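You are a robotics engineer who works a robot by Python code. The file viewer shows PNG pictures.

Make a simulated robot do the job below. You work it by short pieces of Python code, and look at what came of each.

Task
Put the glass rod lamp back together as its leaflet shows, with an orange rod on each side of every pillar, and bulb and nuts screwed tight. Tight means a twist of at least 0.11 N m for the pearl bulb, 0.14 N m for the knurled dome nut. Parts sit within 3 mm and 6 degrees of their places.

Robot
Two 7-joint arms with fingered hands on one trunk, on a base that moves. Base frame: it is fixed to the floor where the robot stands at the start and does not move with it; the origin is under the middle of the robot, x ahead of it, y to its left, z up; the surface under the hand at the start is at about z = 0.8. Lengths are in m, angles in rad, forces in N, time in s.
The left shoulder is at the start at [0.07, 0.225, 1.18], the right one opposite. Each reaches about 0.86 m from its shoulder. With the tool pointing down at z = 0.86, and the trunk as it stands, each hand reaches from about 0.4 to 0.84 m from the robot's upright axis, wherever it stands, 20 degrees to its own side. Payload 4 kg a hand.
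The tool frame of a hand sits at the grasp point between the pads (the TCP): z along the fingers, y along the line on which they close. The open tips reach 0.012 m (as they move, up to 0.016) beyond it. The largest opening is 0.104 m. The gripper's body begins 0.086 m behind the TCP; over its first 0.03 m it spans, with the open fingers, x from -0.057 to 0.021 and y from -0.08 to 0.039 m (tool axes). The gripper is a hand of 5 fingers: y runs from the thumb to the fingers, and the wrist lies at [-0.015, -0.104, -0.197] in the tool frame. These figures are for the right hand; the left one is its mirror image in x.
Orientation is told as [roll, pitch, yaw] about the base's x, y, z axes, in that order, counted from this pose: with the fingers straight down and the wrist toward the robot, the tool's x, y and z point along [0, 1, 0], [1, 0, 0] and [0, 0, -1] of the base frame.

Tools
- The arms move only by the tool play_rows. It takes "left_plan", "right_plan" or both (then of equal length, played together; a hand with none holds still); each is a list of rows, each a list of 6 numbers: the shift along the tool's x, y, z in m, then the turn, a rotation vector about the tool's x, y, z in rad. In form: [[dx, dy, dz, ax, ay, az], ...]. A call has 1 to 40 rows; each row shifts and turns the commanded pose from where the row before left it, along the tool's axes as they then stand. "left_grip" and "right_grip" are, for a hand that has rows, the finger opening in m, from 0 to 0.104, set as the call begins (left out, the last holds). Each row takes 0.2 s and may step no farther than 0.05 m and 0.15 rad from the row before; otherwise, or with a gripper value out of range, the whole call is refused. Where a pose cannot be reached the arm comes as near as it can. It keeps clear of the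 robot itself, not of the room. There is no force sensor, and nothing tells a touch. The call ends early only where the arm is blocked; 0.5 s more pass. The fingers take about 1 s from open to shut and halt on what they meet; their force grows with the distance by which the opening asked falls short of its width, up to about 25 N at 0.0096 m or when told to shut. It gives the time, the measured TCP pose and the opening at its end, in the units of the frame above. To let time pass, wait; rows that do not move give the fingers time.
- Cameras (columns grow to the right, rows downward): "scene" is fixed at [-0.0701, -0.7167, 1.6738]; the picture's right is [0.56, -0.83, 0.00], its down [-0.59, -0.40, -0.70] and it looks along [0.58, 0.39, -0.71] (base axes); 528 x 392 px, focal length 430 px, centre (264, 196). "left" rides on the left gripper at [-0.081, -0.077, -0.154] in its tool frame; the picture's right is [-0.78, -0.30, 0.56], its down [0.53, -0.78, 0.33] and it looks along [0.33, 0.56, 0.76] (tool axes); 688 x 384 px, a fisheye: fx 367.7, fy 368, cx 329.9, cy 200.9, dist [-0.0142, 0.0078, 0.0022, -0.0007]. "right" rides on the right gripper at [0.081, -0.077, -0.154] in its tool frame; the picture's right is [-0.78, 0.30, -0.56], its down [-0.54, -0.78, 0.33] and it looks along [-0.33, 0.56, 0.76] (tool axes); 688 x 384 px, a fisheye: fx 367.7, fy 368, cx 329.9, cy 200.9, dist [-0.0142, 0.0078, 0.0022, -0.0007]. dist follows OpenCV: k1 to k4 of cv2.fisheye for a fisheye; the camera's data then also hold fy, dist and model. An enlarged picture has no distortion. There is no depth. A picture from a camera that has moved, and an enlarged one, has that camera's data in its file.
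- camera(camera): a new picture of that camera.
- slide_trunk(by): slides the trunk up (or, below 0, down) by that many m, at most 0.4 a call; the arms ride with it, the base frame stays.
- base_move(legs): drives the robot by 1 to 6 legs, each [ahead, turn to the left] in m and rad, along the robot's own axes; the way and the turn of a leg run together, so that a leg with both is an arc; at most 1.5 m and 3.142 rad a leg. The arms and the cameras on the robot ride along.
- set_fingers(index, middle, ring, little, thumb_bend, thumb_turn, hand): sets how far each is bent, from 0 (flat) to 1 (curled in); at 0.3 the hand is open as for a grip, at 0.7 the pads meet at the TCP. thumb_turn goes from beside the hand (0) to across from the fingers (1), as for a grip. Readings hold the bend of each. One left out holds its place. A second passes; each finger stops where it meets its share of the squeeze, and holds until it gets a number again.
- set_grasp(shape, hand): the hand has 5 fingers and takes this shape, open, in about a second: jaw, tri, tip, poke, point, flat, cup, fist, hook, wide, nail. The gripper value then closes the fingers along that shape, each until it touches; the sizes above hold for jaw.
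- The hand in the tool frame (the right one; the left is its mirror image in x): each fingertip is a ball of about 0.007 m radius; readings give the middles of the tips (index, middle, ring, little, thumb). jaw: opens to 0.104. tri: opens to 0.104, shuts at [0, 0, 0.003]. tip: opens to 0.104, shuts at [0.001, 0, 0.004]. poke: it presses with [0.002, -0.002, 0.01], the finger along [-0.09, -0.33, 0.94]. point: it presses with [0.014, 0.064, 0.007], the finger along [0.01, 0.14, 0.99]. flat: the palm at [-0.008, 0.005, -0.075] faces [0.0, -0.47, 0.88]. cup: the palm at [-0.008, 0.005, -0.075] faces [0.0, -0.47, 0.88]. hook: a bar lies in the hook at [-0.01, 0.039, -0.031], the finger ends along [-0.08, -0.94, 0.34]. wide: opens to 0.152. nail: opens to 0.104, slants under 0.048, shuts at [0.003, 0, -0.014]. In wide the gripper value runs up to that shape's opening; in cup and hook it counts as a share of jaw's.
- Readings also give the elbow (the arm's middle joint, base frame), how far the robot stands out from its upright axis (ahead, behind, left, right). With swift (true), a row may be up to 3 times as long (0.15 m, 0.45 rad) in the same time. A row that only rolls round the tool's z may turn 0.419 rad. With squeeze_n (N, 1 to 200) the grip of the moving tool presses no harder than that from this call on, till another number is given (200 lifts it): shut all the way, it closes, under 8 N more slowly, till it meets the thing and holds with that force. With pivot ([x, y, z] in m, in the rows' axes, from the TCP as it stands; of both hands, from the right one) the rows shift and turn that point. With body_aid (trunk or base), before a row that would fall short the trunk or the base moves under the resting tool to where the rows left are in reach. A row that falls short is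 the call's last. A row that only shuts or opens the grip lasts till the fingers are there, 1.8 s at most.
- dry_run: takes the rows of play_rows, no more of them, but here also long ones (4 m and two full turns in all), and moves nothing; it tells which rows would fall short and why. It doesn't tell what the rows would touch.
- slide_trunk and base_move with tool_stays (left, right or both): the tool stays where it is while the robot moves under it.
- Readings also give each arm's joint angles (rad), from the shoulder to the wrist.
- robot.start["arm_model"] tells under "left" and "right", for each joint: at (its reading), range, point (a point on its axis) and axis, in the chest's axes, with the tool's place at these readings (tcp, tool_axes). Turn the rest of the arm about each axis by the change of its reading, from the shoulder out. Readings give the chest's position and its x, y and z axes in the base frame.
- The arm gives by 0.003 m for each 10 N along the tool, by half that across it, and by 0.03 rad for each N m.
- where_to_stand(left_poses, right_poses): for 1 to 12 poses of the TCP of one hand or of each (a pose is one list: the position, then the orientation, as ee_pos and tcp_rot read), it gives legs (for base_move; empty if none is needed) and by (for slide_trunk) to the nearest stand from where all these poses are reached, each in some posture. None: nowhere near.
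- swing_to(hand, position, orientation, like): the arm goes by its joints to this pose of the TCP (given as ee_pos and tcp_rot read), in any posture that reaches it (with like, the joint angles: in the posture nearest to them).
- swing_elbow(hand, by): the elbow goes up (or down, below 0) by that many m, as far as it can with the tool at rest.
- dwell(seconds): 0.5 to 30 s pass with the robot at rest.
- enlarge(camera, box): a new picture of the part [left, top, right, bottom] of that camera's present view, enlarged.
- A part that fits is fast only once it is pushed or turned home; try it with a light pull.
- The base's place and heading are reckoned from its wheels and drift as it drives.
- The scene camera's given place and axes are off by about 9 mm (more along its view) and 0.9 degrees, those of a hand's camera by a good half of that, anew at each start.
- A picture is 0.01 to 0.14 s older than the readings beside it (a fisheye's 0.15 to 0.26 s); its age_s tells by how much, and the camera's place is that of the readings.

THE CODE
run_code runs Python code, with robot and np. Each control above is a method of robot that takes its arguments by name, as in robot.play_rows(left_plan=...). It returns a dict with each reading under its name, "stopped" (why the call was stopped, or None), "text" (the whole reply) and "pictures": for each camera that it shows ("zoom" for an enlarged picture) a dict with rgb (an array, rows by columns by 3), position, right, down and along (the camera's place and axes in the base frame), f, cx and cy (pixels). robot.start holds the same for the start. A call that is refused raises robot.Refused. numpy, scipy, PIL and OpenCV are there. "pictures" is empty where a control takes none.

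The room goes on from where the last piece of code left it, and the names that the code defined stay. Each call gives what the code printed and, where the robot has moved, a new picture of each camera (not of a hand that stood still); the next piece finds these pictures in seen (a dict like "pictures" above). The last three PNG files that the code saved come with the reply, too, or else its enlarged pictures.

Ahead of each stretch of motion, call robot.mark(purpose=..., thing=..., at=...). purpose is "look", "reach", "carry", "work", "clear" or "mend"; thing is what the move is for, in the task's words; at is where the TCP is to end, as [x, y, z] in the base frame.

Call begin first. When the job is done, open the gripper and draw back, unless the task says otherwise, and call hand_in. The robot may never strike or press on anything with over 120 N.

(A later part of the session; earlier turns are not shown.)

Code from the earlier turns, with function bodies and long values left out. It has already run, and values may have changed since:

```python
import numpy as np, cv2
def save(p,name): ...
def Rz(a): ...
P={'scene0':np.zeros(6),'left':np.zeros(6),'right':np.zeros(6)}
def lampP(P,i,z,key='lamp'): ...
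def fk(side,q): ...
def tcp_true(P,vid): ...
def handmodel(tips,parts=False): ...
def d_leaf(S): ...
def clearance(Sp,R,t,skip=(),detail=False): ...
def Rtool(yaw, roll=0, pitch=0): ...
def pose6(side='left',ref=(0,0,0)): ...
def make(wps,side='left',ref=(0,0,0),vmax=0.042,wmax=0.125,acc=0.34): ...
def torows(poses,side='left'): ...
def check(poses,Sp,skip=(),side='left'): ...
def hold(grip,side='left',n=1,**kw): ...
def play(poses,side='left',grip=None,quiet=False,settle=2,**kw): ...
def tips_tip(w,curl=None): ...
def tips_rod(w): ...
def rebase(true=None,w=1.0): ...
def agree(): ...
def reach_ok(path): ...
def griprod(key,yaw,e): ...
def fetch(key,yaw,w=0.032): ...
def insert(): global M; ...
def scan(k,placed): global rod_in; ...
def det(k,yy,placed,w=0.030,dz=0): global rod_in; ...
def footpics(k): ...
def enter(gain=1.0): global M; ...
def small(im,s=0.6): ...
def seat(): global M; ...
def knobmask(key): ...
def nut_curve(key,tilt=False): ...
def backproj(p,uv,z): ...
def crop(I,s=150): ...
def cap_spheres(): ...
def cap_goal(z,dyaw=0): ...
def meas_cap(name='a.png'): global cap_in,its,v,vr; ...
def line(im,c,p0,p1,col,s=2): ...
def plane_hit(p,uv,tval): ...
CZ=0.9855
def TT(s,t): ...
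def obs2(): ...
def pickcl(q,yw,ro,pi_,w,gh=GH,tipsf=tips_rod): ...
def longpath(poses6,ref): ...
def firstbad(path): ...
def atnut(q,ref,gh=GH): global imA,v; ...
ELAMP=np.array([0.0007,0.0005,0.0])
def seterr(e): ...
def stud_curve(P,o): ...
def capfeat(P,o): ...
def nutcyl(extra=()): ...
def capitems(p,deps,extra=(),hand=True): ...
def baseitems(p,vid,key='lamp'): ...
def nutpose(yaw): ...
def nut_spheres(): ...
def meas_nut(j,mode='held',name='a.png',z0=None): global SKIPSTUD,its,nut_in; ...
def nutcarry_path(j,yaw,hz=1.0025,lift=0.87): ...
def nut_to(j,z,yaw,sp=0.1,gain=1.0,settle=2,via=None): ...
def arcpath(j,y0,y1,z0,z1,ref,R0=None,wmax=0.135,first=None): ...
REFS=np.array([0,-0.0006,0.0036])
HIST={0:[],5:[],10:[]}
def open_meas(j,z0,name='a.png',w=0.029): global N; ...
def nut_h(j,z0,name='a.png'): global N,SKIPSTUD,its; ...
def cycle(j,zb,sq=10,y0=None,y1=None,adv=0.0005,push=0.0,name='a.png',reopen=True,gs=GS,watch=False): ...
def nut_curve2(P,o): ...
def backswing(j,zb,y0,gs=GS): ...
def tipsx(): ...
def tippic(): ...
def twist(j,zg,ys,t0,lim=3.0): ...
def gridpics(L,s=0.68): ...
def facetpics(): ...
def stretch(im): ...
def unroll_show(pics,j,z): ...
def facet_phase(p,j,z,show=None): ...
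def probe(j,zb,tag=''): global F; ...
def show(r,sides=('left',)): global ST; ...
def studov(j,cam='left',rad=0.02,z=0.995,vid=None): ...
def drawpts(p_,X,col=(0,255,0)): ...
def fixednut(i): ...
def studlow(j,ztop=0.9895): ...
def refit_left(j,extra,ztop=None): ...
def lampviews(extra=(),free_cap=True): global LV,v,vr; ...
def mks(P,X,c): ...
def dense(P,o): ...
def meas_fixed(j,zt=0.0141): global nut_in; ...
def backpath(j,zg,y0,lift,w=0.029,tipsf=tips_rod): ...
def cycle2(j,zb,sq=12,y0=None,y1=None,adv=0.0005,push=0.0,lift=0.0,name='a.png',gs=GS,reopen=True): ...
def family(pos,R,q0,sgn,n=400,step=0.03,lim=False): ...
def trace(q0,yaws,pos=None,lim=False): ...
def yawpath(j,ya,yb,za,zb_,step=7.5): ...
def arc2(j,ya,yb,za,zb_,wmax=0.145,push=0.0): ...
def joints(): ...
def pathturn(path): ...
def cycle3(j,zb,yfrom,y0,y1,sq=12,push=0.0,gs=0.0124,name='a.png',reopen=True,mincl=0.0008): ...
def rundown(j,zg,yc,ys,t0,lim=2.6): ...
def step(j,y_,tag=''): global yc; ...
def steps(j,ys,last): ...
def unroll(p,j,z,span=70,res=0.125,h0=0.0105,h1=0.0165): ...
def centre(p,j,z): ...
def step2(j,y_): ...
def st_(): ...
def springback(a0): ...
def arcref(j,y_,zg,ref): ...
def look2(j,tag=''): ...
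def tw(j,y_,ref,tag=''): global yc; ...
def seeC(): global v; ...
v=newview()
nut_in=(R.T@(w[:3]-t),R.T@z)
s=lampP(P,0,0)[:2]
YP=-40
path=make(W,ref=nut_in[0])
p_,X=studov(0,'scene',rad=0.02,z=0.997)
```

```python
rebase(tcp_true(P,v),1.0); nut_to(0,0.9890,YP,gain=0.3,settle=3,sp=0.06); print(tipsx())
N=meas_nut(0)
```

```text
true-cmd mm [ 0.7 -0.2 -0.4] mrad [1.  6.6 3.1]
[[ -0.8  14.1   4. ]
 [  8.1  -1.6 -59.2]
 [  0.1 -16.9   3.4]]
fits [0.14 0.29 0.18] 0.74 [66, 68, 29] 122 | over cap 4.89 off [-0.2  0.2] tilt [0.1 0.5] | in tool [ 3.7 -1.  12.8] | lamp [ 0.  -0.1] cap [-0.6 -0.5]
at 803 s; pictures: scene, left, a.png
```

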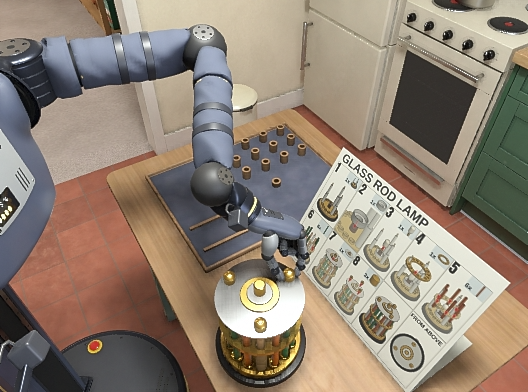

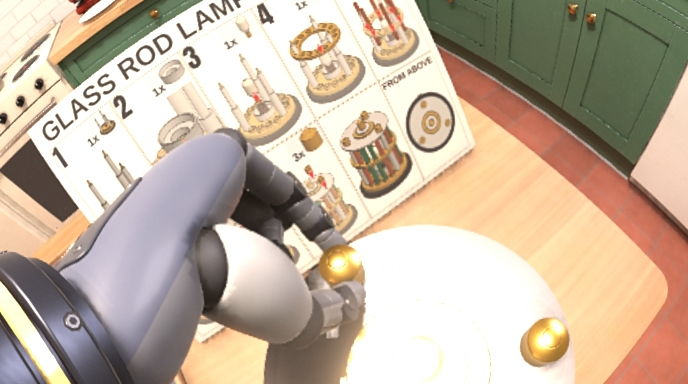

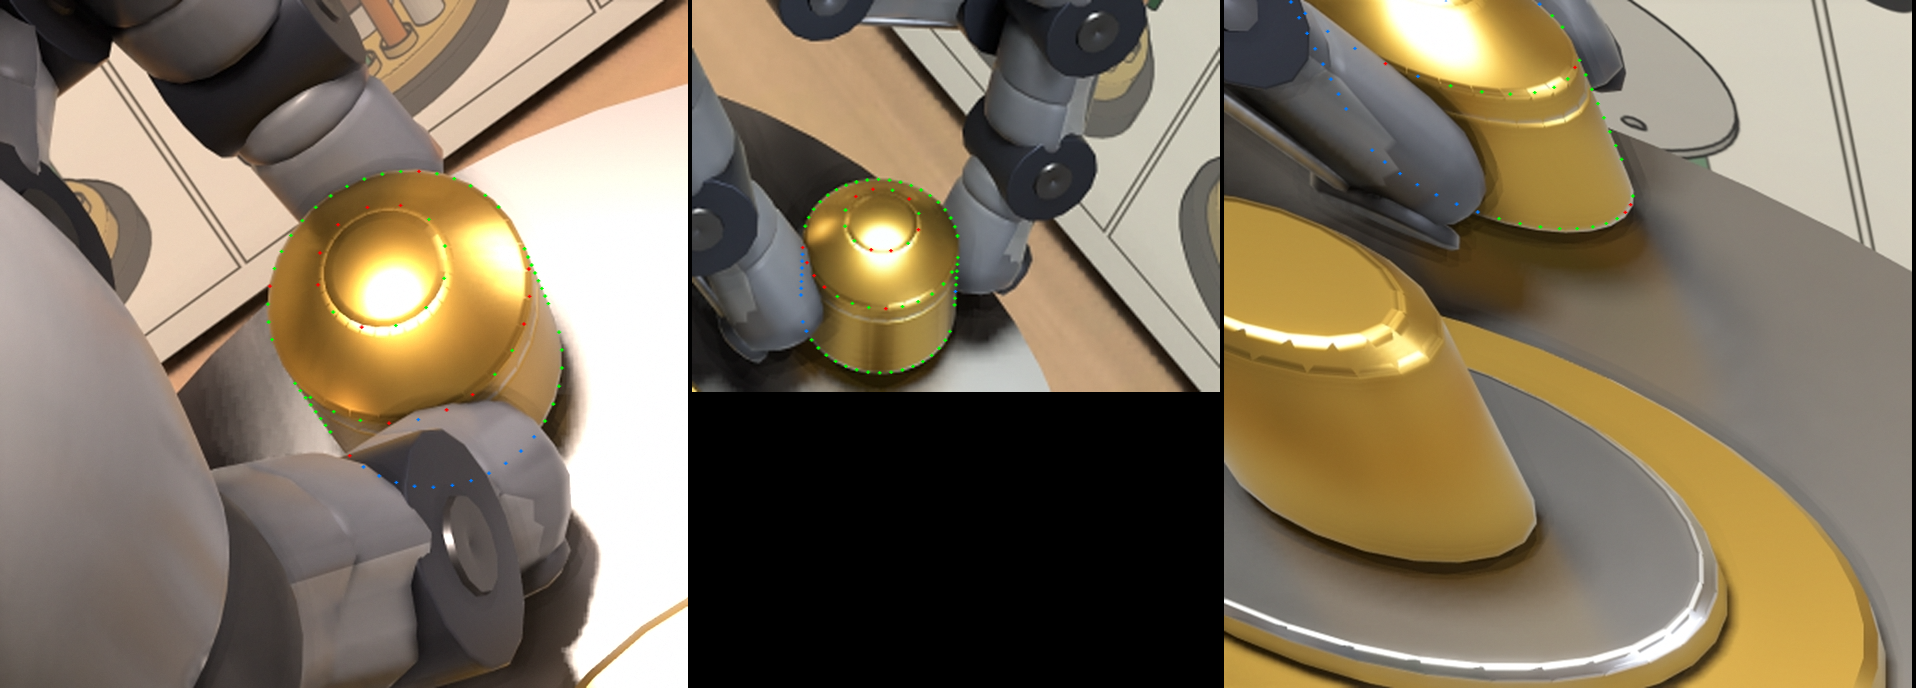

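```python
robot.mark(purpose='reach',thing='third dome nut, upright three-finger grip for screwing',at=[float(s[0]),float(s[1]),1.004])
hold(0.028,settle=0,quiet=True); zb=nut_h(0,CZ+0.004); HIST[0].append(round(float(zb-CZ)*1e3,2)); obs2(); seterr(ELAMP)
p=pose6(ref=REFS); W=[((*s,1.022,p[3],p[4]*0.8,p[5]),0.012,0.5),((*s,1.045,5,0,0),0,1)]
path=make(W,ref=REFS); c=check(path,handmodel(tips_tip(0.028))); print(clearance(handmodel(tips_rod(0.104)),*path[-1],detail=True)); assert c>0.002 and reach_ok(path)
play(path,settle=0,quiet=True)
show(robot.set_grasp(shape='tri',hand='left'))
for y0 in (70,65,60,55):
    pa=make([((*s,1.03,30,0,0),0.01,1),((*s,zb+0.0125,y0,0,0),0,0.6)],ref=REFS)+yawpath(0,y0,-125,zb+0.0125,zb+0.012,step=8)
    print(y0,len(pa),robot.dry_run(left_plan=torows(pa))['text'][:230])
```

```text
nut 0 over cap 3.42 {'scene': (67, 3.45), 'right': (43, 3.36), 'left': (67, 3.8)} fits [0.17 0.31 0.16] lamp [ 0.  -0.1] cap [-0.6 -0.5 -0.2]
rows 11 min clearance mm 3.6 stud0 row 0
[('knob', np.float64(24.5), [0.0, -60.0, 3.0]), ('lampbody', np.float64(42.7), [0.0, -60.0, 3.0]), ('stud10', np.float64(53.0), [0.0, -60.0, 3.0]), ('stud0', np.float64(55.5), [0.0, -60.0, 3.0])]
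left pos [0.3494, -0.5023, 1.049] rot deg [0.  0.2 5. ] width 0.0955 clock 807.8 stopped None
Traceback (most recent call last):
  File "code261", line 9, in <module>
    print(y0,len(pa),robot.dry_run(left_plan=torows(pa))['text'][:230])
                     ~~~~~~~~~~~~~^^^^^^^^^^^^^^^^^^^^^^
Refused: the rows must be a list of 1 to 40 entries
at 808 s; pictures: scene, left, a.png
```

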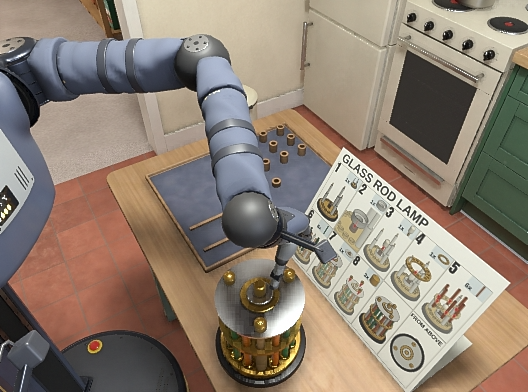

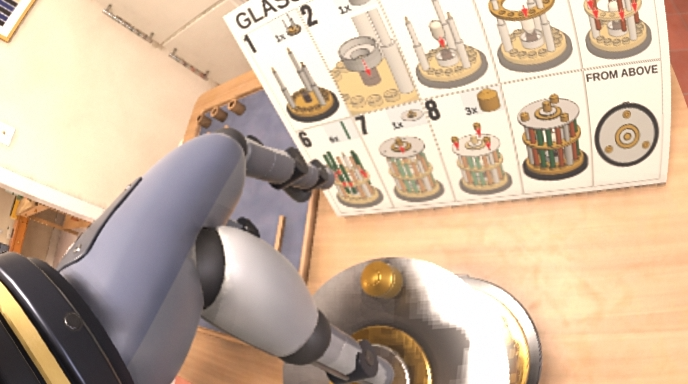

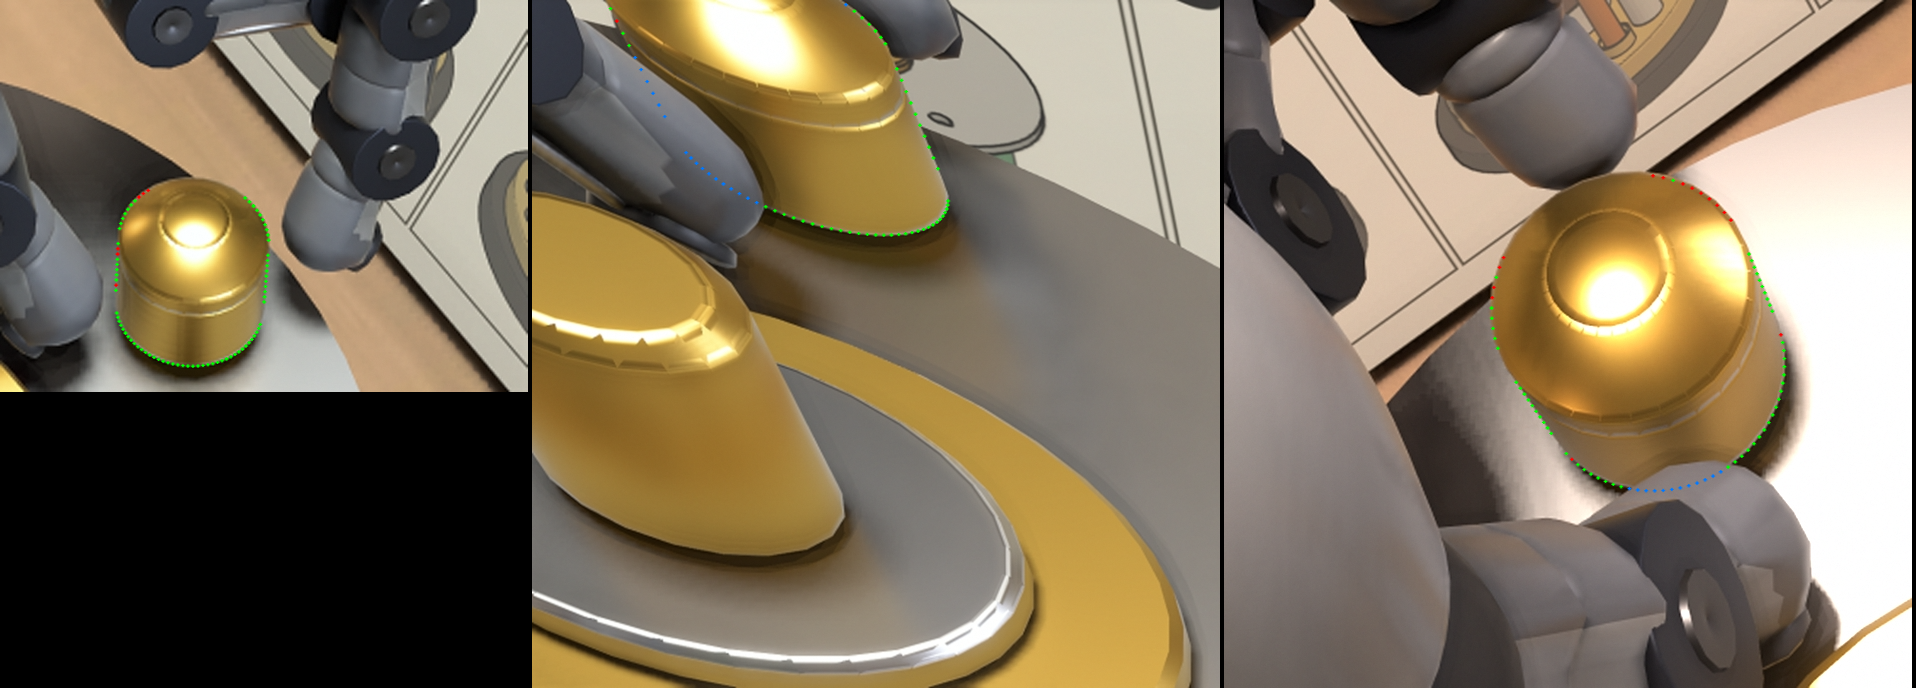

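```python
def yp(j,ys,z): s=lampP(P,j,0)[:2]; return [(Rtool(y_),np.r_[s,z]-Rtool(y_)@REFS) for y_ in ys]
zg=zb+0.0124
for y0 in (200,150,100,80,70,60):
    pa=yp(0,list(np.arange(20,y0,20))+[y0],zg)+yp(0,np.arange(y0-15,-121,-15),zg)
    print(y0,len(pa),robot.dry_run(left_plan=torows(pa))['text'].split('\n')[0][:250])
for y1 in (-120,-130,-140,-150):
    pa=yp(0,[20,40,60]+list(np.arange(50,y1-1,-10)),zg); print(y1,robot.dry_run(left_plan=torows(pa))['text'].split('\n')[0][:250])
obs2(); print([(int(y_),float(round(c_[0]*1e3,1)),c_[1]) for y_ in range(-135,100,15) for c_ in [clearance(handmodel(tips_rod(0.029)),*yp(0,[y_],CZ+0.0115)[0],skip=('stud0',))]])
```

```text
200 31 every row is in reach
150 26 every row is in reach
100 19 every row is in reach
80 17 every row is in reach
70 16 every row is in reach
60 15 every row is in reach
-120 every row is in reach
-130 left hand would fall short: row 22 (row 22: joint 7 at its end (1 is at the shoulder); short by 0.0 m and 0.209 rad; another posture of the arm reaches the last pose; with body_aid the robot looks for a place from which the rows are in reach)
-140 left hand would fall short: row 22, 23 (row 22: joint 7 at its end (1 is at the shoulder); short by 0.0 m and 0.209 rad; another posture of the arm reaches the last pose; with body_aid the robot looks for a place from which the rows are in reach)
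-150 left hand would fall short: row 22, 23, 24 (row 22: joint 7 at its end (1 is at the shoulder); short by 0.0 m and 0.209 rad; another posture of the arm reaches the last pose; with body_aid the robot looks for a place from which the rows are in reach)
[(-135, 4.1, 'lampbody'), (-120, 4.1, 'lampbody'), (-105, 4.1, 'lampbody'), (-90, 4.1, 'lampbody'), (-75, 4.1, 'lampbody'), (-60, 4.1, 'lampbody'), (-45, 4.1, 'lampbody'), (-30, 2.7, 'lampbody'), (-15, 3.0, 'lampbody'), (0, 4.1, 'lampbody'), (15, 4.1, 'lampbody'), (30, 4.1, 'lampbody'), (45, 4.1, 'lampbody'), (60, 4.1, 'lampbody'), (75, 4.1, 'lampbody'), (90, 4.1, 'lampbody')]
at 808 s; pictures: scene
```

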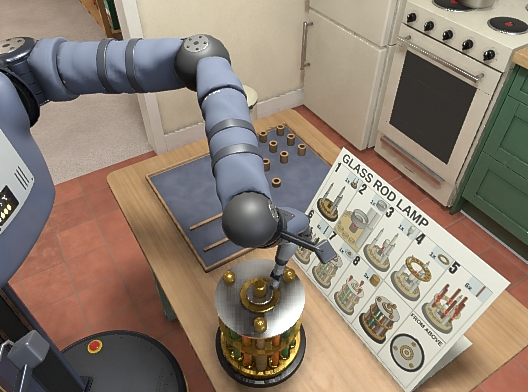

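```python
chest=np.r_[ST['chest position'],-1.04]; s=lampP(P,0,0)[:2]
for y_,q_,el in trace(ST['left_joint angles'],np.linspace(5,125,41))[::5]+trace(ST['left_joint angles'],np.linspace(5,-115,41))[::5]:
    R,t=yp(0,[y_],CZ+0.0115)[0]; S_=handmodel(tips_rod(0.029)); S_=np.c_[S_[:,:3]@R.T+t,S_[:,3]]
    pts=fk('left',q_)[2]@Rz(chest[3]).T+chest[:3]; A_=np.c_[np.linspace(pts[3],pts[5],12),np.full(12,0.06)]
    print(round(y_),q_.round(2),el.round(2),'leaf hand %.0f arm %.0f'%(d_leaf(S_).min()*1e3,d_leaf(A_).min()*1e3),[(a_,float(b_)) for a_,b_,_ in clearance(handmodel(tips_rod(0.029)),R,t,skip=('stud0',),detail=True)][:2])
```

```text
5 [ 1.61  0.02 -1.88  1.33 -1.88  1.78 -0.71] [ 0.44 -0.27  1.29] leaf hand 174 arm 305 [('lampbody', 4.1), ('knob', 19.6)]
20 [ 1.57 -0.04 -1.84  1.17 -1.8   1.88 -0.56] [ 0.42 -0.28  1.27] leaf hand 176 arm 307 [('lampbody', 4.1), ('knob', 26.9)]
35 [ 1.54 -0.1  -1.81  1.   -1.72  1.95 -0.42] [ 0.4  -0.28  1.26] leaf hand 179 arm 300 [('lampbody', 4.1), ('knob', 29.5)]
50 [ 1.51 -0.15 -1.77  0.82 -1.66  2.01 -0.28] [ 0.38 -0.29  1.25] leaf hand 183 arm 280 [('lampbody', 4.1), ('knob', 24.7)]
65 [ 1.48 -0.2  -1.73  0.63 -1.6   2.06 -0.14] [ 0.37 -0.29  1.25] leaf hand 188 arm 257 [('lampbody', 4.1), ('knob', 21.6)]
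80 [ 1.46 -0.26 -1.68  0.44 -1.55  2.08 -0.01] [ 0.35 -0.3   1.24] leaf hand 172 arm 233 [('lampbody', 4.1), ('knob', 19.9)]
95 [ 1.44 -0.32 -1.64  0.21 -1.5   2.09  0.11] [ 0.33 -0.3   1.24] leaf hand 161 arm 209 [('lampbody', 4.1), ('knob', 14.1)]
110 [ 1.44 -0.23 -1.59  0.31 -1.37  2.05  0.41] [ 0.32 -0.3   1.24] leaf hand 157 arm 191 [('lampbody', 2.6), ('knob', 11.4)]
125 [ 1.44 -0.39 -1.58 -0.1  -1.35  2.04  0.42] [ 0.31 -0.3   1.24] leaf hand 160 arm 172 [('lampbody', 0.6), ('knob', 5.5)]
5 [ 1.61  0.02 -1.88  1.33 -1.88  1.78 -0.71] [ 0.44 -0.27  1.29] leaf hand 174 arm 305 [('lampbody', 4.1), ('knob', 19.6)]
-10 [ 1.64  0.08 -1.91  1.47 -1.96  1.67 -0.86] [ 0.45 -0.26  1.3 ] leaf hand 169 arm 304 [('lampbody', 3.4), ('knob', 13.9)]
-25 [ 1.67  0.15 -1.93  1.59 -2.05  1.54 -1.02] [ 0.47 -0.24  1.3 ] leaf hand 166 arm 302 [('lampbody', 2.6), ('knob', 11.6)]
-40 [ 1.69  0.23 -1.96  1.69 -2.13  1.39 -1.19] [ 0.49 -0.23  1.31] leaf hand 166 arm 299 [('lampbody', 3.5), ('knob', 13.4)]
-55 [ 1.71  0.3  -1.98  1.75 -2.19  1.22 -1.39] [ 0.51 -0.21  1.32] leaf hand 167 arm 294 [('lampbody', 4.1), ('knob', 18.6)]
-70 [ 1.72  0.37 -2.    1.78 -2.21  1.02 -1.63] [ 0.53 -0.19  1.32] leaf hand 171 arm 285 [('lampbody', 4.1), ('knob', 25.9)]
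-85 [ 1.74  0.43 -2.03  1.77 -2.16  0.82 -1.91] [ 0.54 -0.18  1.32] leaf hand 177 arm 272 [('lampbody', 4.1), ('knob', 34.1)]
-100 [ 1.77  0.45 -2.08  1.73 -1.97  0.62 -2.29] [ 0.54 -0.17  1.33] leaf hand 179 arm 251 [('lampbody', 4.1), ('knob', 42.4)]
-115 [ 1.76  0.46 -2.08  1.65 -1.59  0.5  -2.87] [ 0.55 -0.17  1.33] leaf hand 184 arm 227 [('lampbody', 4.1), ('knob', 41.6)]
at 808 s; pictures: none, as the robot has not moved
```

```python
seterr(ELAMP); obs2(); zg=zb+0.0120; Y0,Y1=75,-112
path=make([((*s,1.042,48,0,0),0.02,1),((*s,zg,Y0,0,0),0,0.5)],ref=REFS,wmax=0.13); c=check(path,handmodel(tips_rod(0.029))); check(path[:6],handmodel(tips_rod(0.104))); assert c>0.002 and reach_ok(path) and abs(pathturn(path)-70)<3
play(path,grip=0.029,settle=0,quiet=True); print(ST['left_ee_pos'],joints())
robot.mark(purpose='work',thing='third dome nut',at=[float(s[0]),float(s[1]),1.002])
path=arc2(0,Y0,Y1,zg,zg-0.0008,push=0.0018); assert abs(pathturn(path)-(Y1-Y0))<4 and reach_ok(path)
hold(0.0,squeeze_n=14,settle=1,quiet=True); print(tipsx(),ST['left_gripper_width'])
play(path,settle=0,quiet=True); print(tipsx(),ST['left_ee_pos'],joints())
hold(0.029,settle=0,quiet=True); zb=nut_h(0,zb-0.0005); HIST[0].append(round(float(zb-CZ)*1e3,2))
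```

```text
rows 16 min clearance mm 3.4 stud0 row 15
rows 6 min clearance mm 24.2 knob row 0
[0.3498, -0.5013, 1.0051] ([1.52, -0.24, -1.89, 0.54, -1.35, 2.02, -0.03], [0.3604, -0.2943, 1.257])
[[ -8.7  11.2   3.6]
 [  9.1  10.3   4.1]
 [  0.4 -17.8   3.3]] 0.0129
[[ -9.2  11.2   3.1]
 [  9.1  10.3   4.1]
 [  1.1 -16.7   3.5]] [0.3494, -0.5048, 1.0045] ([1.76, 0.47, -2.05, 1.67, -1.68, 0.54, -2.75], [0.5485, -0.1656, 1.3209])
nut 0 over cap 2.83 {'scene': (41, 3.01), 'right': (64, 2.76), 'left': (69, 3.34)} fits [0.18 0.26 0.15] lamp [ 0. -0.] cap [-0.6 -0.5 -0.2]
at 820 s; pictures: scene, left, a.png
```

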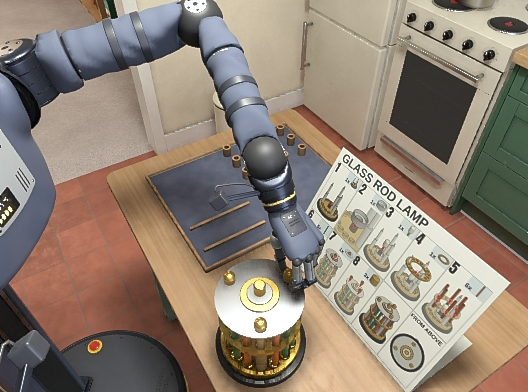

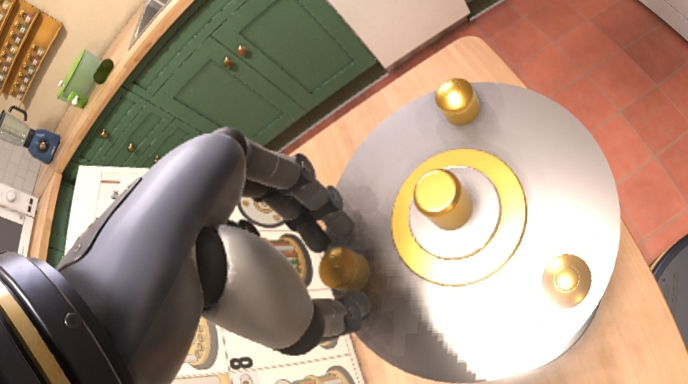

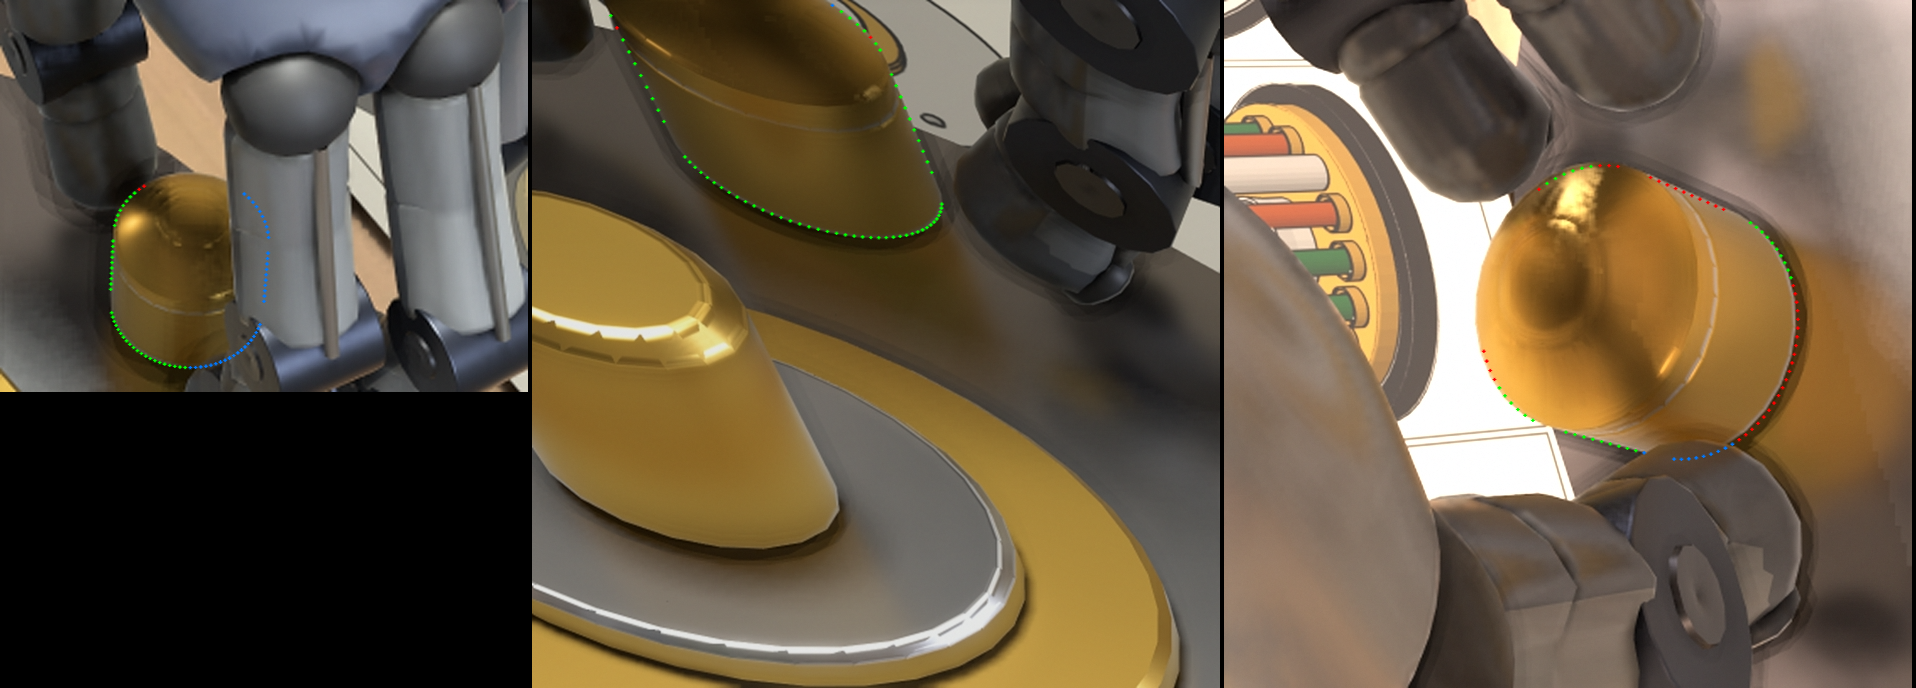

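```python
for k_ in range(3):
    z_=zb; zb=cycle3(0,zb,Y1,Y0,Y1,sq=12,push=0.001 if k_==0 else 0,gs=0.012)
    if z_-zb<0.0002: break
print(HIST[0])
```

```text
tips x [-9.9  7.7 -0.4] -> [-8.8  8.7  0.6] y [  9.6  11.9 -17.2] z [2.5 4.2 1.9] yaw -112.1 pos [0.348, -0.5041, 1.0011] clock 832.4 joints at start [1.55, -0.26, -1.98, 0.52, -1.25, 2.0, -0.05]
nut 0 over cap 2.32 {'scene': (39, 2.51), 'right': (64, 2.25), 'left': (72, 2.82)} fits [0.15 0.26 0.17] lamp [ 0. -0.] cap [-0.6 -0.5 -0.2]
tips x [-9.3  8.7  0.1] -> [-8.6  7.8  0.1] y [ 10.9  10.6 -16.9] z [4.4 4.2 2.4] yaw -112.0 pos [0.3498, -0.5038, 1.002] clock 846.0 joints at start [1.54, -0.25, -1.94, 0.53, -1.31, 2.01, -0.05]
nut 0 over cap 2.09 {'scene': (40, 1.93), 'right': (61, 2.15), 'left': (71, 2.31)} fits [0.17 0.25 0.16] lamp [ 0. -0.] cap [-0.6 -0.5 -0.2]
tips x [-9.4  9.2  0.4] -> [-9.3  9.4 -0.5] y [ 11.6  12.6 -15.9] z [4.2 3.1 2.7] yaw -112.0 pos [0.3498, -0.5031, 1.0014] clock 860.7 joints at start [1.55, -0.26, -1.98, 0.52, -1.26, 2.0, -0.05]
nut 0 over cap 1.27 {'scene': (37, 1.45), 'right': (58, 1.2), 'left': (73, 1.65)} fits [0.18 0.27 0.15] lamp [ 0. -0.] cap [-0.6 -0.5 -0.2]
[3.42, 2.83, 2.32, 2.09, 1.27]
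at 863 s; pictures: scene, a.png
```

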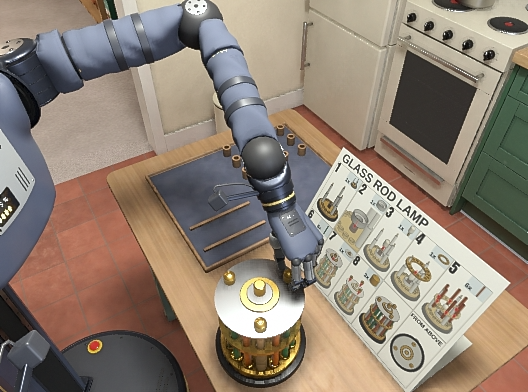

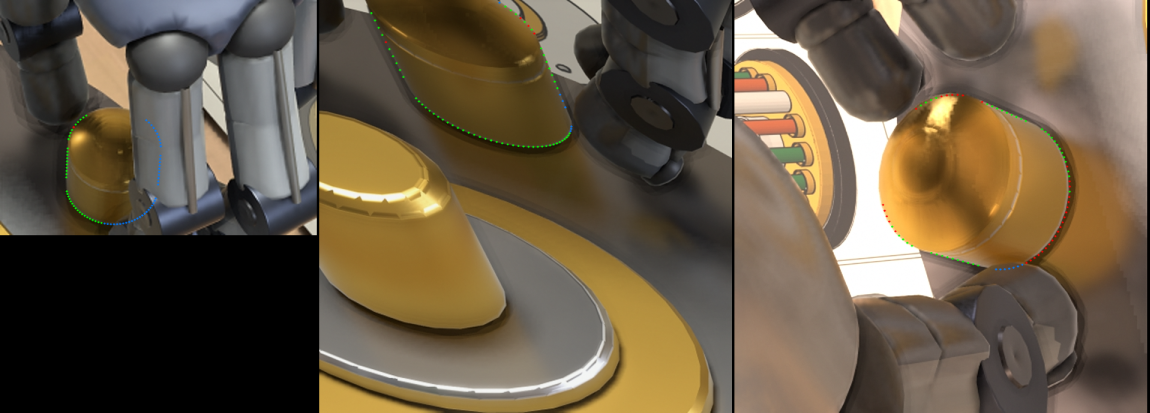

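```python
for k_ in range(3):
    z_=zb; zb=cycle3(0,zb,Y1,Y0,Y1,sq=12,gs=0.012)
print(HIST[0])
```

```text
tips x [-8.9  8.1 -0.2] -> [-7.8  9.1 -0.1] y [ 10.9  11.1 -17.6] z [3.8 4.9 3.4] yaw -111.9 pos [0.3488, -0.5049, 1.0009] clock 875.0 joints at start [1.54, -0.26, -1.96, 0.52, -1.28, 2.0, -0.05]
nut 0 over cap 0.81 {'scene': (41, 0.98), 'right': (58, 0.73), 'left': (69, 1.28)} fits [0.18 0.26 0.16] lamp [ 0. -0.] cap [-0.6 -0.5 -0.2]
tips x [-8.7  8.8 -0.2] -> [-8.2  8.4 -0.4] y [ 11.1  12.  -16. ] z [4.5 3.8 3.1] yaw -112.1 pos [0.3491, -0.5031, 1.0002] clock 888.6 joints at start [1.53, -0.25, -1.93, 0.52, -1.32, 2.01, -0.05]
nut 0 over cap 0.31 {'scene': (42, 0.51), 'right': (64, 0.22), 'left': (71, 0.82)} fits [0.18 0.28 0.16] lamp [ 0. -0.] cap [-0.6 -0.5 -0.2]
tips x [-9.3  8.   0.3] -> [-8.9  8.2  1.1] y [ 11.1  12.1 -16.1] z [3.3 3.4 2.7] yaw -111.9 pos [0.3476, -0.5022, 0.9994] clock 902.3 joints at start [1.52, -0.25, -1.88, 0.52, -1.37, 2.03, -0.04]
nut 0 over cap -0.02 {'scene': (38, 0.72), 'right': (63, -0.29), 'left': (66, 0.31)} fits [0.18 0.28 0.16] lamp [ 0. -0.] cap [-0.6 -0.5 -0.2]
[3.42, 2.83, 2.32, 2.09, 1.27, 0.81, 0.31, -0.02]
at 904 s; pictures: scene, a.png
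```

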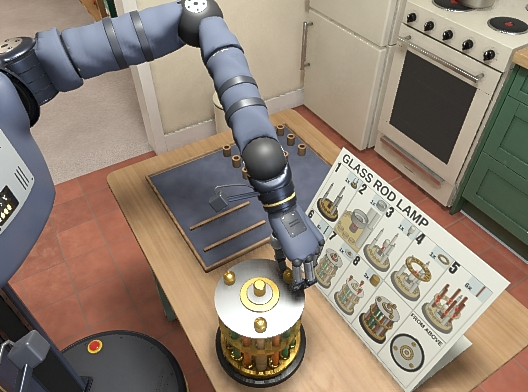

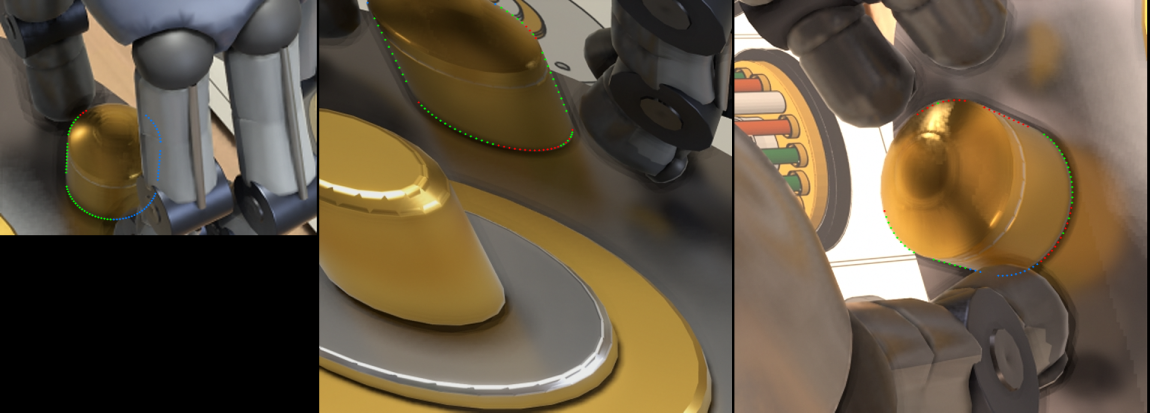

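```python
zb=cycle3(0,CZ,Y1,-35,Y1,sq=12,gs=0.012)
zg=cycle3(0,CZ,Y1,Y0,None,gs=0.0115); yc=Y0; zbn=CZ-0.0002; U=[]; TP=[]
hold(0.0,squeeze_n=18,settle=3,quiet=True); REFT=REFS.copy(); r_,last=look2(0,'grip')
def tw2(j,y_,ref=None):
    global last
    d_=y_-yc; r_,ph=tw(j,y_,REFT if ref is None else ref); lag=(ph-last-d_+3)%12.857-3; last=ph; print('    nut lags hand by',round(lag,1),'deg; roll,pitch mrad',(np.array(ST['left_tcp_rot'][:2])*1e3).round(0)); return r_,lag
for y_ in (45,25,5):
    r_,lag=tw2(0,y_); T=r_['T']
    if abs(0.5*(T[0,0]+T[1,0])-T[2,0])>2.5: break
save(unroll_show(U,0,zbn),'a.png'); save(gridpics(TP),'b.png')
```

```text
tips x [-8.5  9.3  0.6] -> [-8.5  9.3  0.6] y [ 10.7  10.7 -16.8] z [3.2 2.5 1.9] yaw -112.1 pos [0.3495, -0.5042, 1.0013] clock 911.3 joints at start [1.68, 0.2, -1.94, 1.66, -2.12, 1.44, -1.13]
nut 0 over cap -0.43 {'scene': (36, -0.27), 'right': (63, -0.48), 'left': (69, -0.06)} fits [0.19 0.26 0.17] lamp [ 0. -0.] cap [-0.6 -0.5 -0.2]
grip yaw 75.1 facets {'left': (2.9, 0.84, 69), 'scene': (1.9, 0.26, 57)} | hand off (tool) mm [-1.  -0.5  0.7] lag mrad 0.8 | tips x [-9.1  7.8  0. ] y [ 11.3  13.5 -16.8] | lamp [ 0. -0.]
    cmd yaw 75 read lag mrad 1.0 nut in tool [ 1.4  0.1 15.1] phase (2.4, 0.85, 72) width 0.0129
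 yaw 45.3 facets {'left': (11.5, 0.53, 72), 'scene': (8.5, 0.17, 44)} | hand off (tool) mm [-1.1 -0.2  0.9] lag mrad 5.2 | tips x [-10.1   8.1   0. ] y [  9.4  11.9 -16.8] | lamp [ 0.1 -0. ]
    cmd yaw 45 read lag mrad 4.6 nut in tool [ 1.5  0.1 15.9] phase (10.1, 0.58, 71) width 0.0116
    nut lags hand by -0.9 deg; roll,pitch mrad [ 5. -5.]
 yaw 25.0 facets {'left': (2.4, 0.48, 37), 'scene': (4.9, 0.73, 7)} | hand off (tool) mm [-1.7 -0.3  0.3] lag mrad 1.3 | tips x [-8.9  8.1  0. ] y [  9.8  11.9 -16.8] | lamp [ 0. -0.]
    cmd yaw 25 read lag mrad -0.3 nut in tool [ 1.4 -0.6 14.6] phase (2.1, 0.53, 36) width 0.011
    nut lags hand by -0.9 deg; roll,pitch mrad [-1. -4.]
 yaw 5.0 facets {'left': (11.2, 0.27, 26), 'scene': (7.5, 0.05, 32)} | hand off (tool) mm [-1.5 -0.8  0.9] lag mrad 3.8 | tips x [-8.9  8.1  0. ] y [  9.8  11.9 -16.8] | lamp [ 0. -0.]
    cmd yaw 5 read lag mrad 0.7 nut in tool [ 0.8 -1.  14.2] phase (9.0, 0.19, 48) width 0.011
    nut lags hand by 1.2 deg; roll,pitch mrad [ 0. -1.]
at 926 s; pictures: scene, left, a.png, b.png
```

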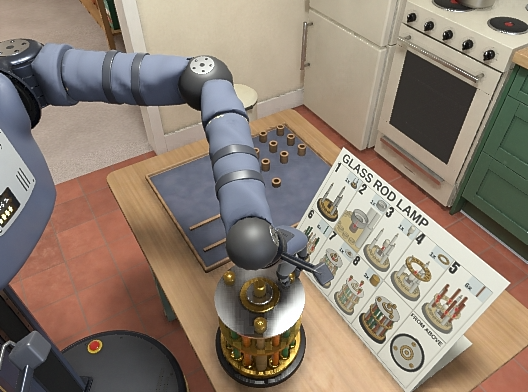

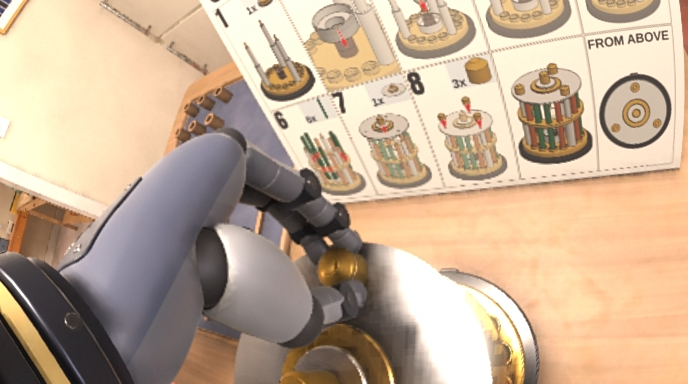

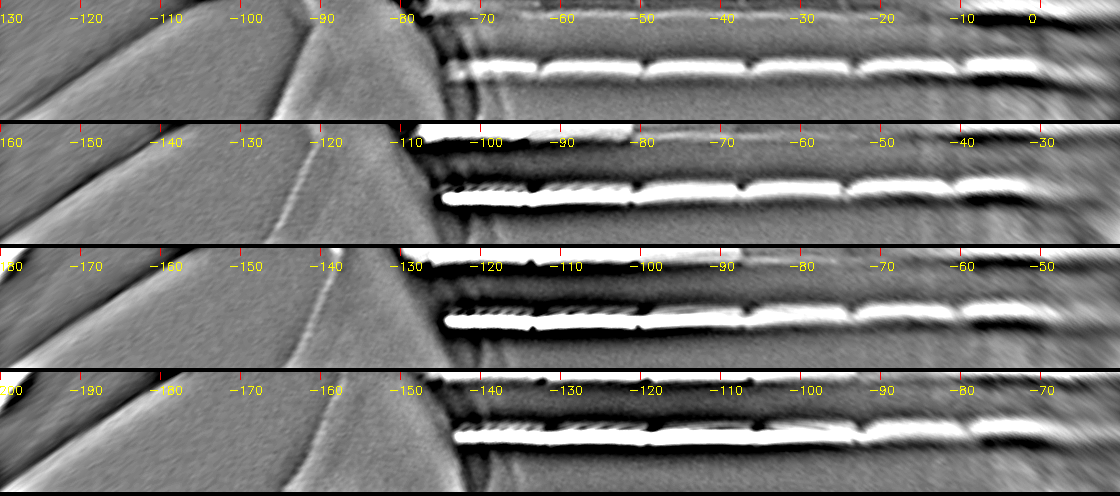

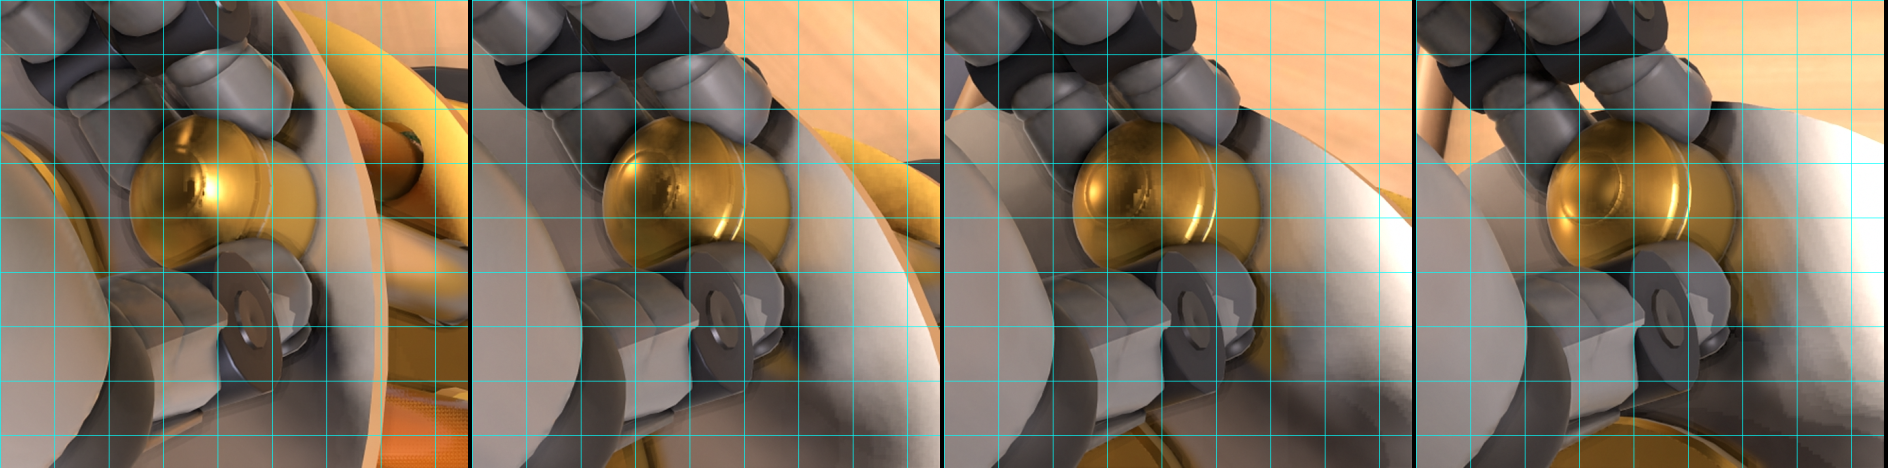

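```python
U=U[-1:]; TP=TP[-1:]
for y_ in (-11,-27,-42):
    r_,lag=tw2(0,y_); T=r_['T']
    if abs(0.5*(T[0,0]+T[1,0])-T[2,0])>2.5 or lag>5: break
save(unroll_show(U,0,zbn),'a.png'); save(gridpics(TP),'b.png')
```

```text
yaw -10.9 facets {'left': (7.4, 0.18, 54), 'scene': (0.1, 0.32, 19)} | hand off (tool) mm [-1.4 -0.   0.7] lag mrad 5.3 | tips x [-8.9  8.5 -1.3] y [  9.8  12.6 -16.3] | lamp [ 0. -0.]
    cmd yaw -11 read lag mrad 2.0 nut in tool [ 1.4 -0.2 16.1] phase (4.6, 0.14, 54) width 0.011
    nut lags hand by -1.3 deg; roll,pitch mrad [-1. -3.]
 yaw -27.0 facets {'left': (0.0, 0.0, 0), 'scene': (7.6, 0.19, 52)} | hand off (tool) mm [-1.7  0.5  1.5] lag mrad 2.8 | tips x [-8.9  8.5  0. ] y [  9.8  12.6 -16.3] | lamp [ 0.1 -0. ]
    cmd yaw -27 read lag mrad -0.8 nut in tool [ 0.7 -0.7 14.4] phase (12.7, 0.07, 65) width 0.0116
    nut lags hand by -1.6 deg; roll,pitch mrad [4. 0.]
 yaw -41.9 facets {'left': (5.8, 0.29, 68), 'scene': (6.4, 0.17, 44)} | hand off (tool) mm [-1.7 -0.5  0.9] lag mrad 4.0 | tips x [-8.9 10.5  0. ] y [  9.8  11.8 -16.3] | lamp [ 0.1 -0. ]
    cmd yaw -42 read lag mrad 2.0 nut in tool [ 1.1 -0.6 14.2] phase (4.4, 0.36, 70) width 0.0112
    nut lags hand by 6.7 deg; roll,pitch mrad [ 6. -4.]
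at 931 s; pictures: scene, left, a.png, b.png
```

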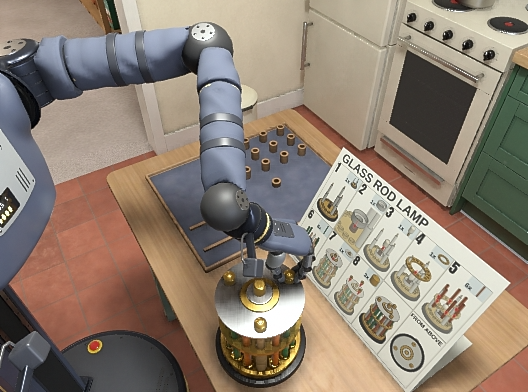

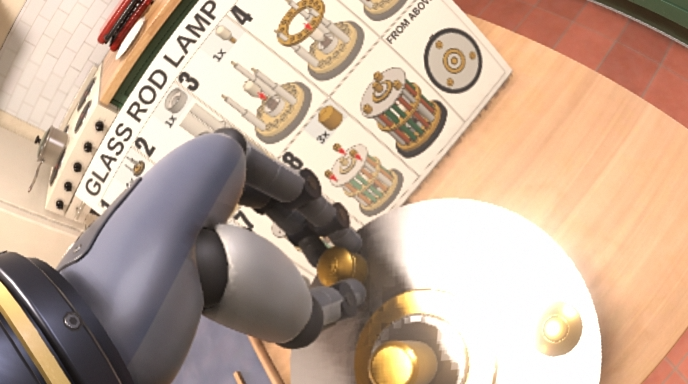

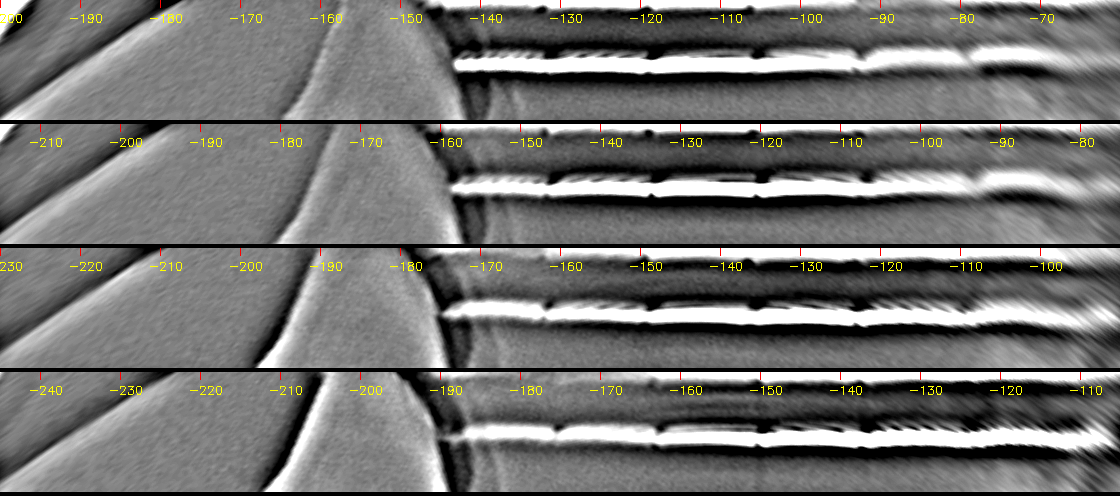

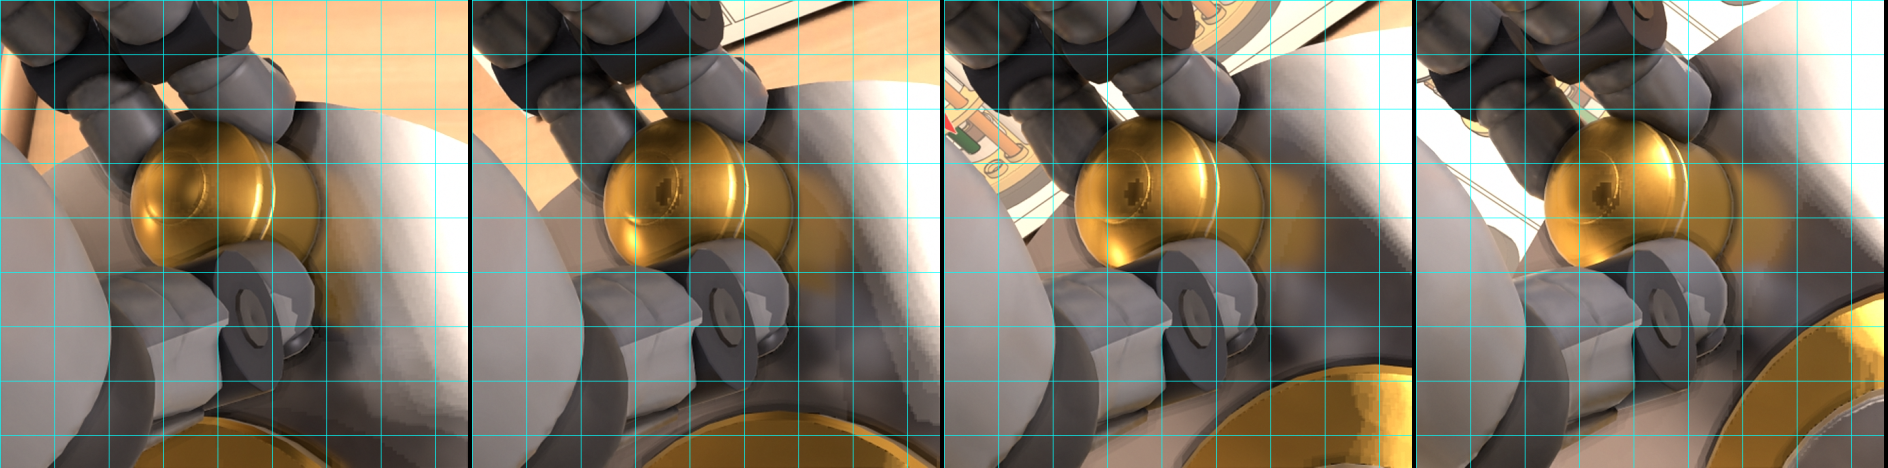

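```python
U=U[-1:]; TP=TP[-1:]
for y_ in (-57,-72,-87):
    r_,lag=tw2(0,y_); T=r_['T']
    if abs(0.5*(T[0,0]+T[1,0])-T[2,0])>2.5 or lag>5: break
save(unroll_show(U,0,zbn),'a.png'); save(gridpics(TP),'b.png')
```

```text
yaw -56.6 facets {'left': (9.3, 0.39, 28), 'scene': (6.1, 0.09, 35)} | hand off (tool) mm [-2.4  0.6  1.7] lag mrad 8.7 | tips x [-8.9 10.5 -0.1] y [  9.8  11.8 -16.4] | lamp [-0.  -0.1]
    cmd yaw -57 read lag mrad 6.8 nut in tool [ 1.2 -0.5 13.7] phase (2.0, 0.46, 50) width 0.0118
    nut lags hand by -0.3 deg; roll,pitch mrad [5. 2.]
 yaw -71.5 facets {'left': (4.9, 0.44, 66), 'scene': (5.1, 0.31, 46)} | hand off (tool) mm [-1.4 -0.4  1.3] lag mrad 9.3 | tips x [-8.4 10.5 -0.1] y [ 11.1  11.8 -16.4] | lamp [-0. -0.]
    cmd yaw -72 read lag mrad 8.6 nut in tool [ 0.7 -0.4 13.7] phase (4.4, 0.44, 66) width 0.0118
    nut lags hand by 4.5 deg; roll,pitch mrad [ 5. -2.]
 yaw -86.5 facets {'left': (8.2, 0.76, 69), 'scene': (5.2, 0.37, 59)} | hand off (tool) mm [-1.6  0.   1.1] lag mrad 14.2 | tips x [-8.4 10.5 -0.3] y [ 11.1  11.8 -15.1] | lamp [ 0.1 -0. ]
    cmd yaw -87 read lag mrad 8.4 nut in tool [ 1.   0.2 14.3] phase (4.8, 0.57, 77) width 0.011
    nut lags hand by 2.5 deg; roll,pitch mrad [2. 2.]
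at 935 s; pictures: scene, left, a.png, b.png
```

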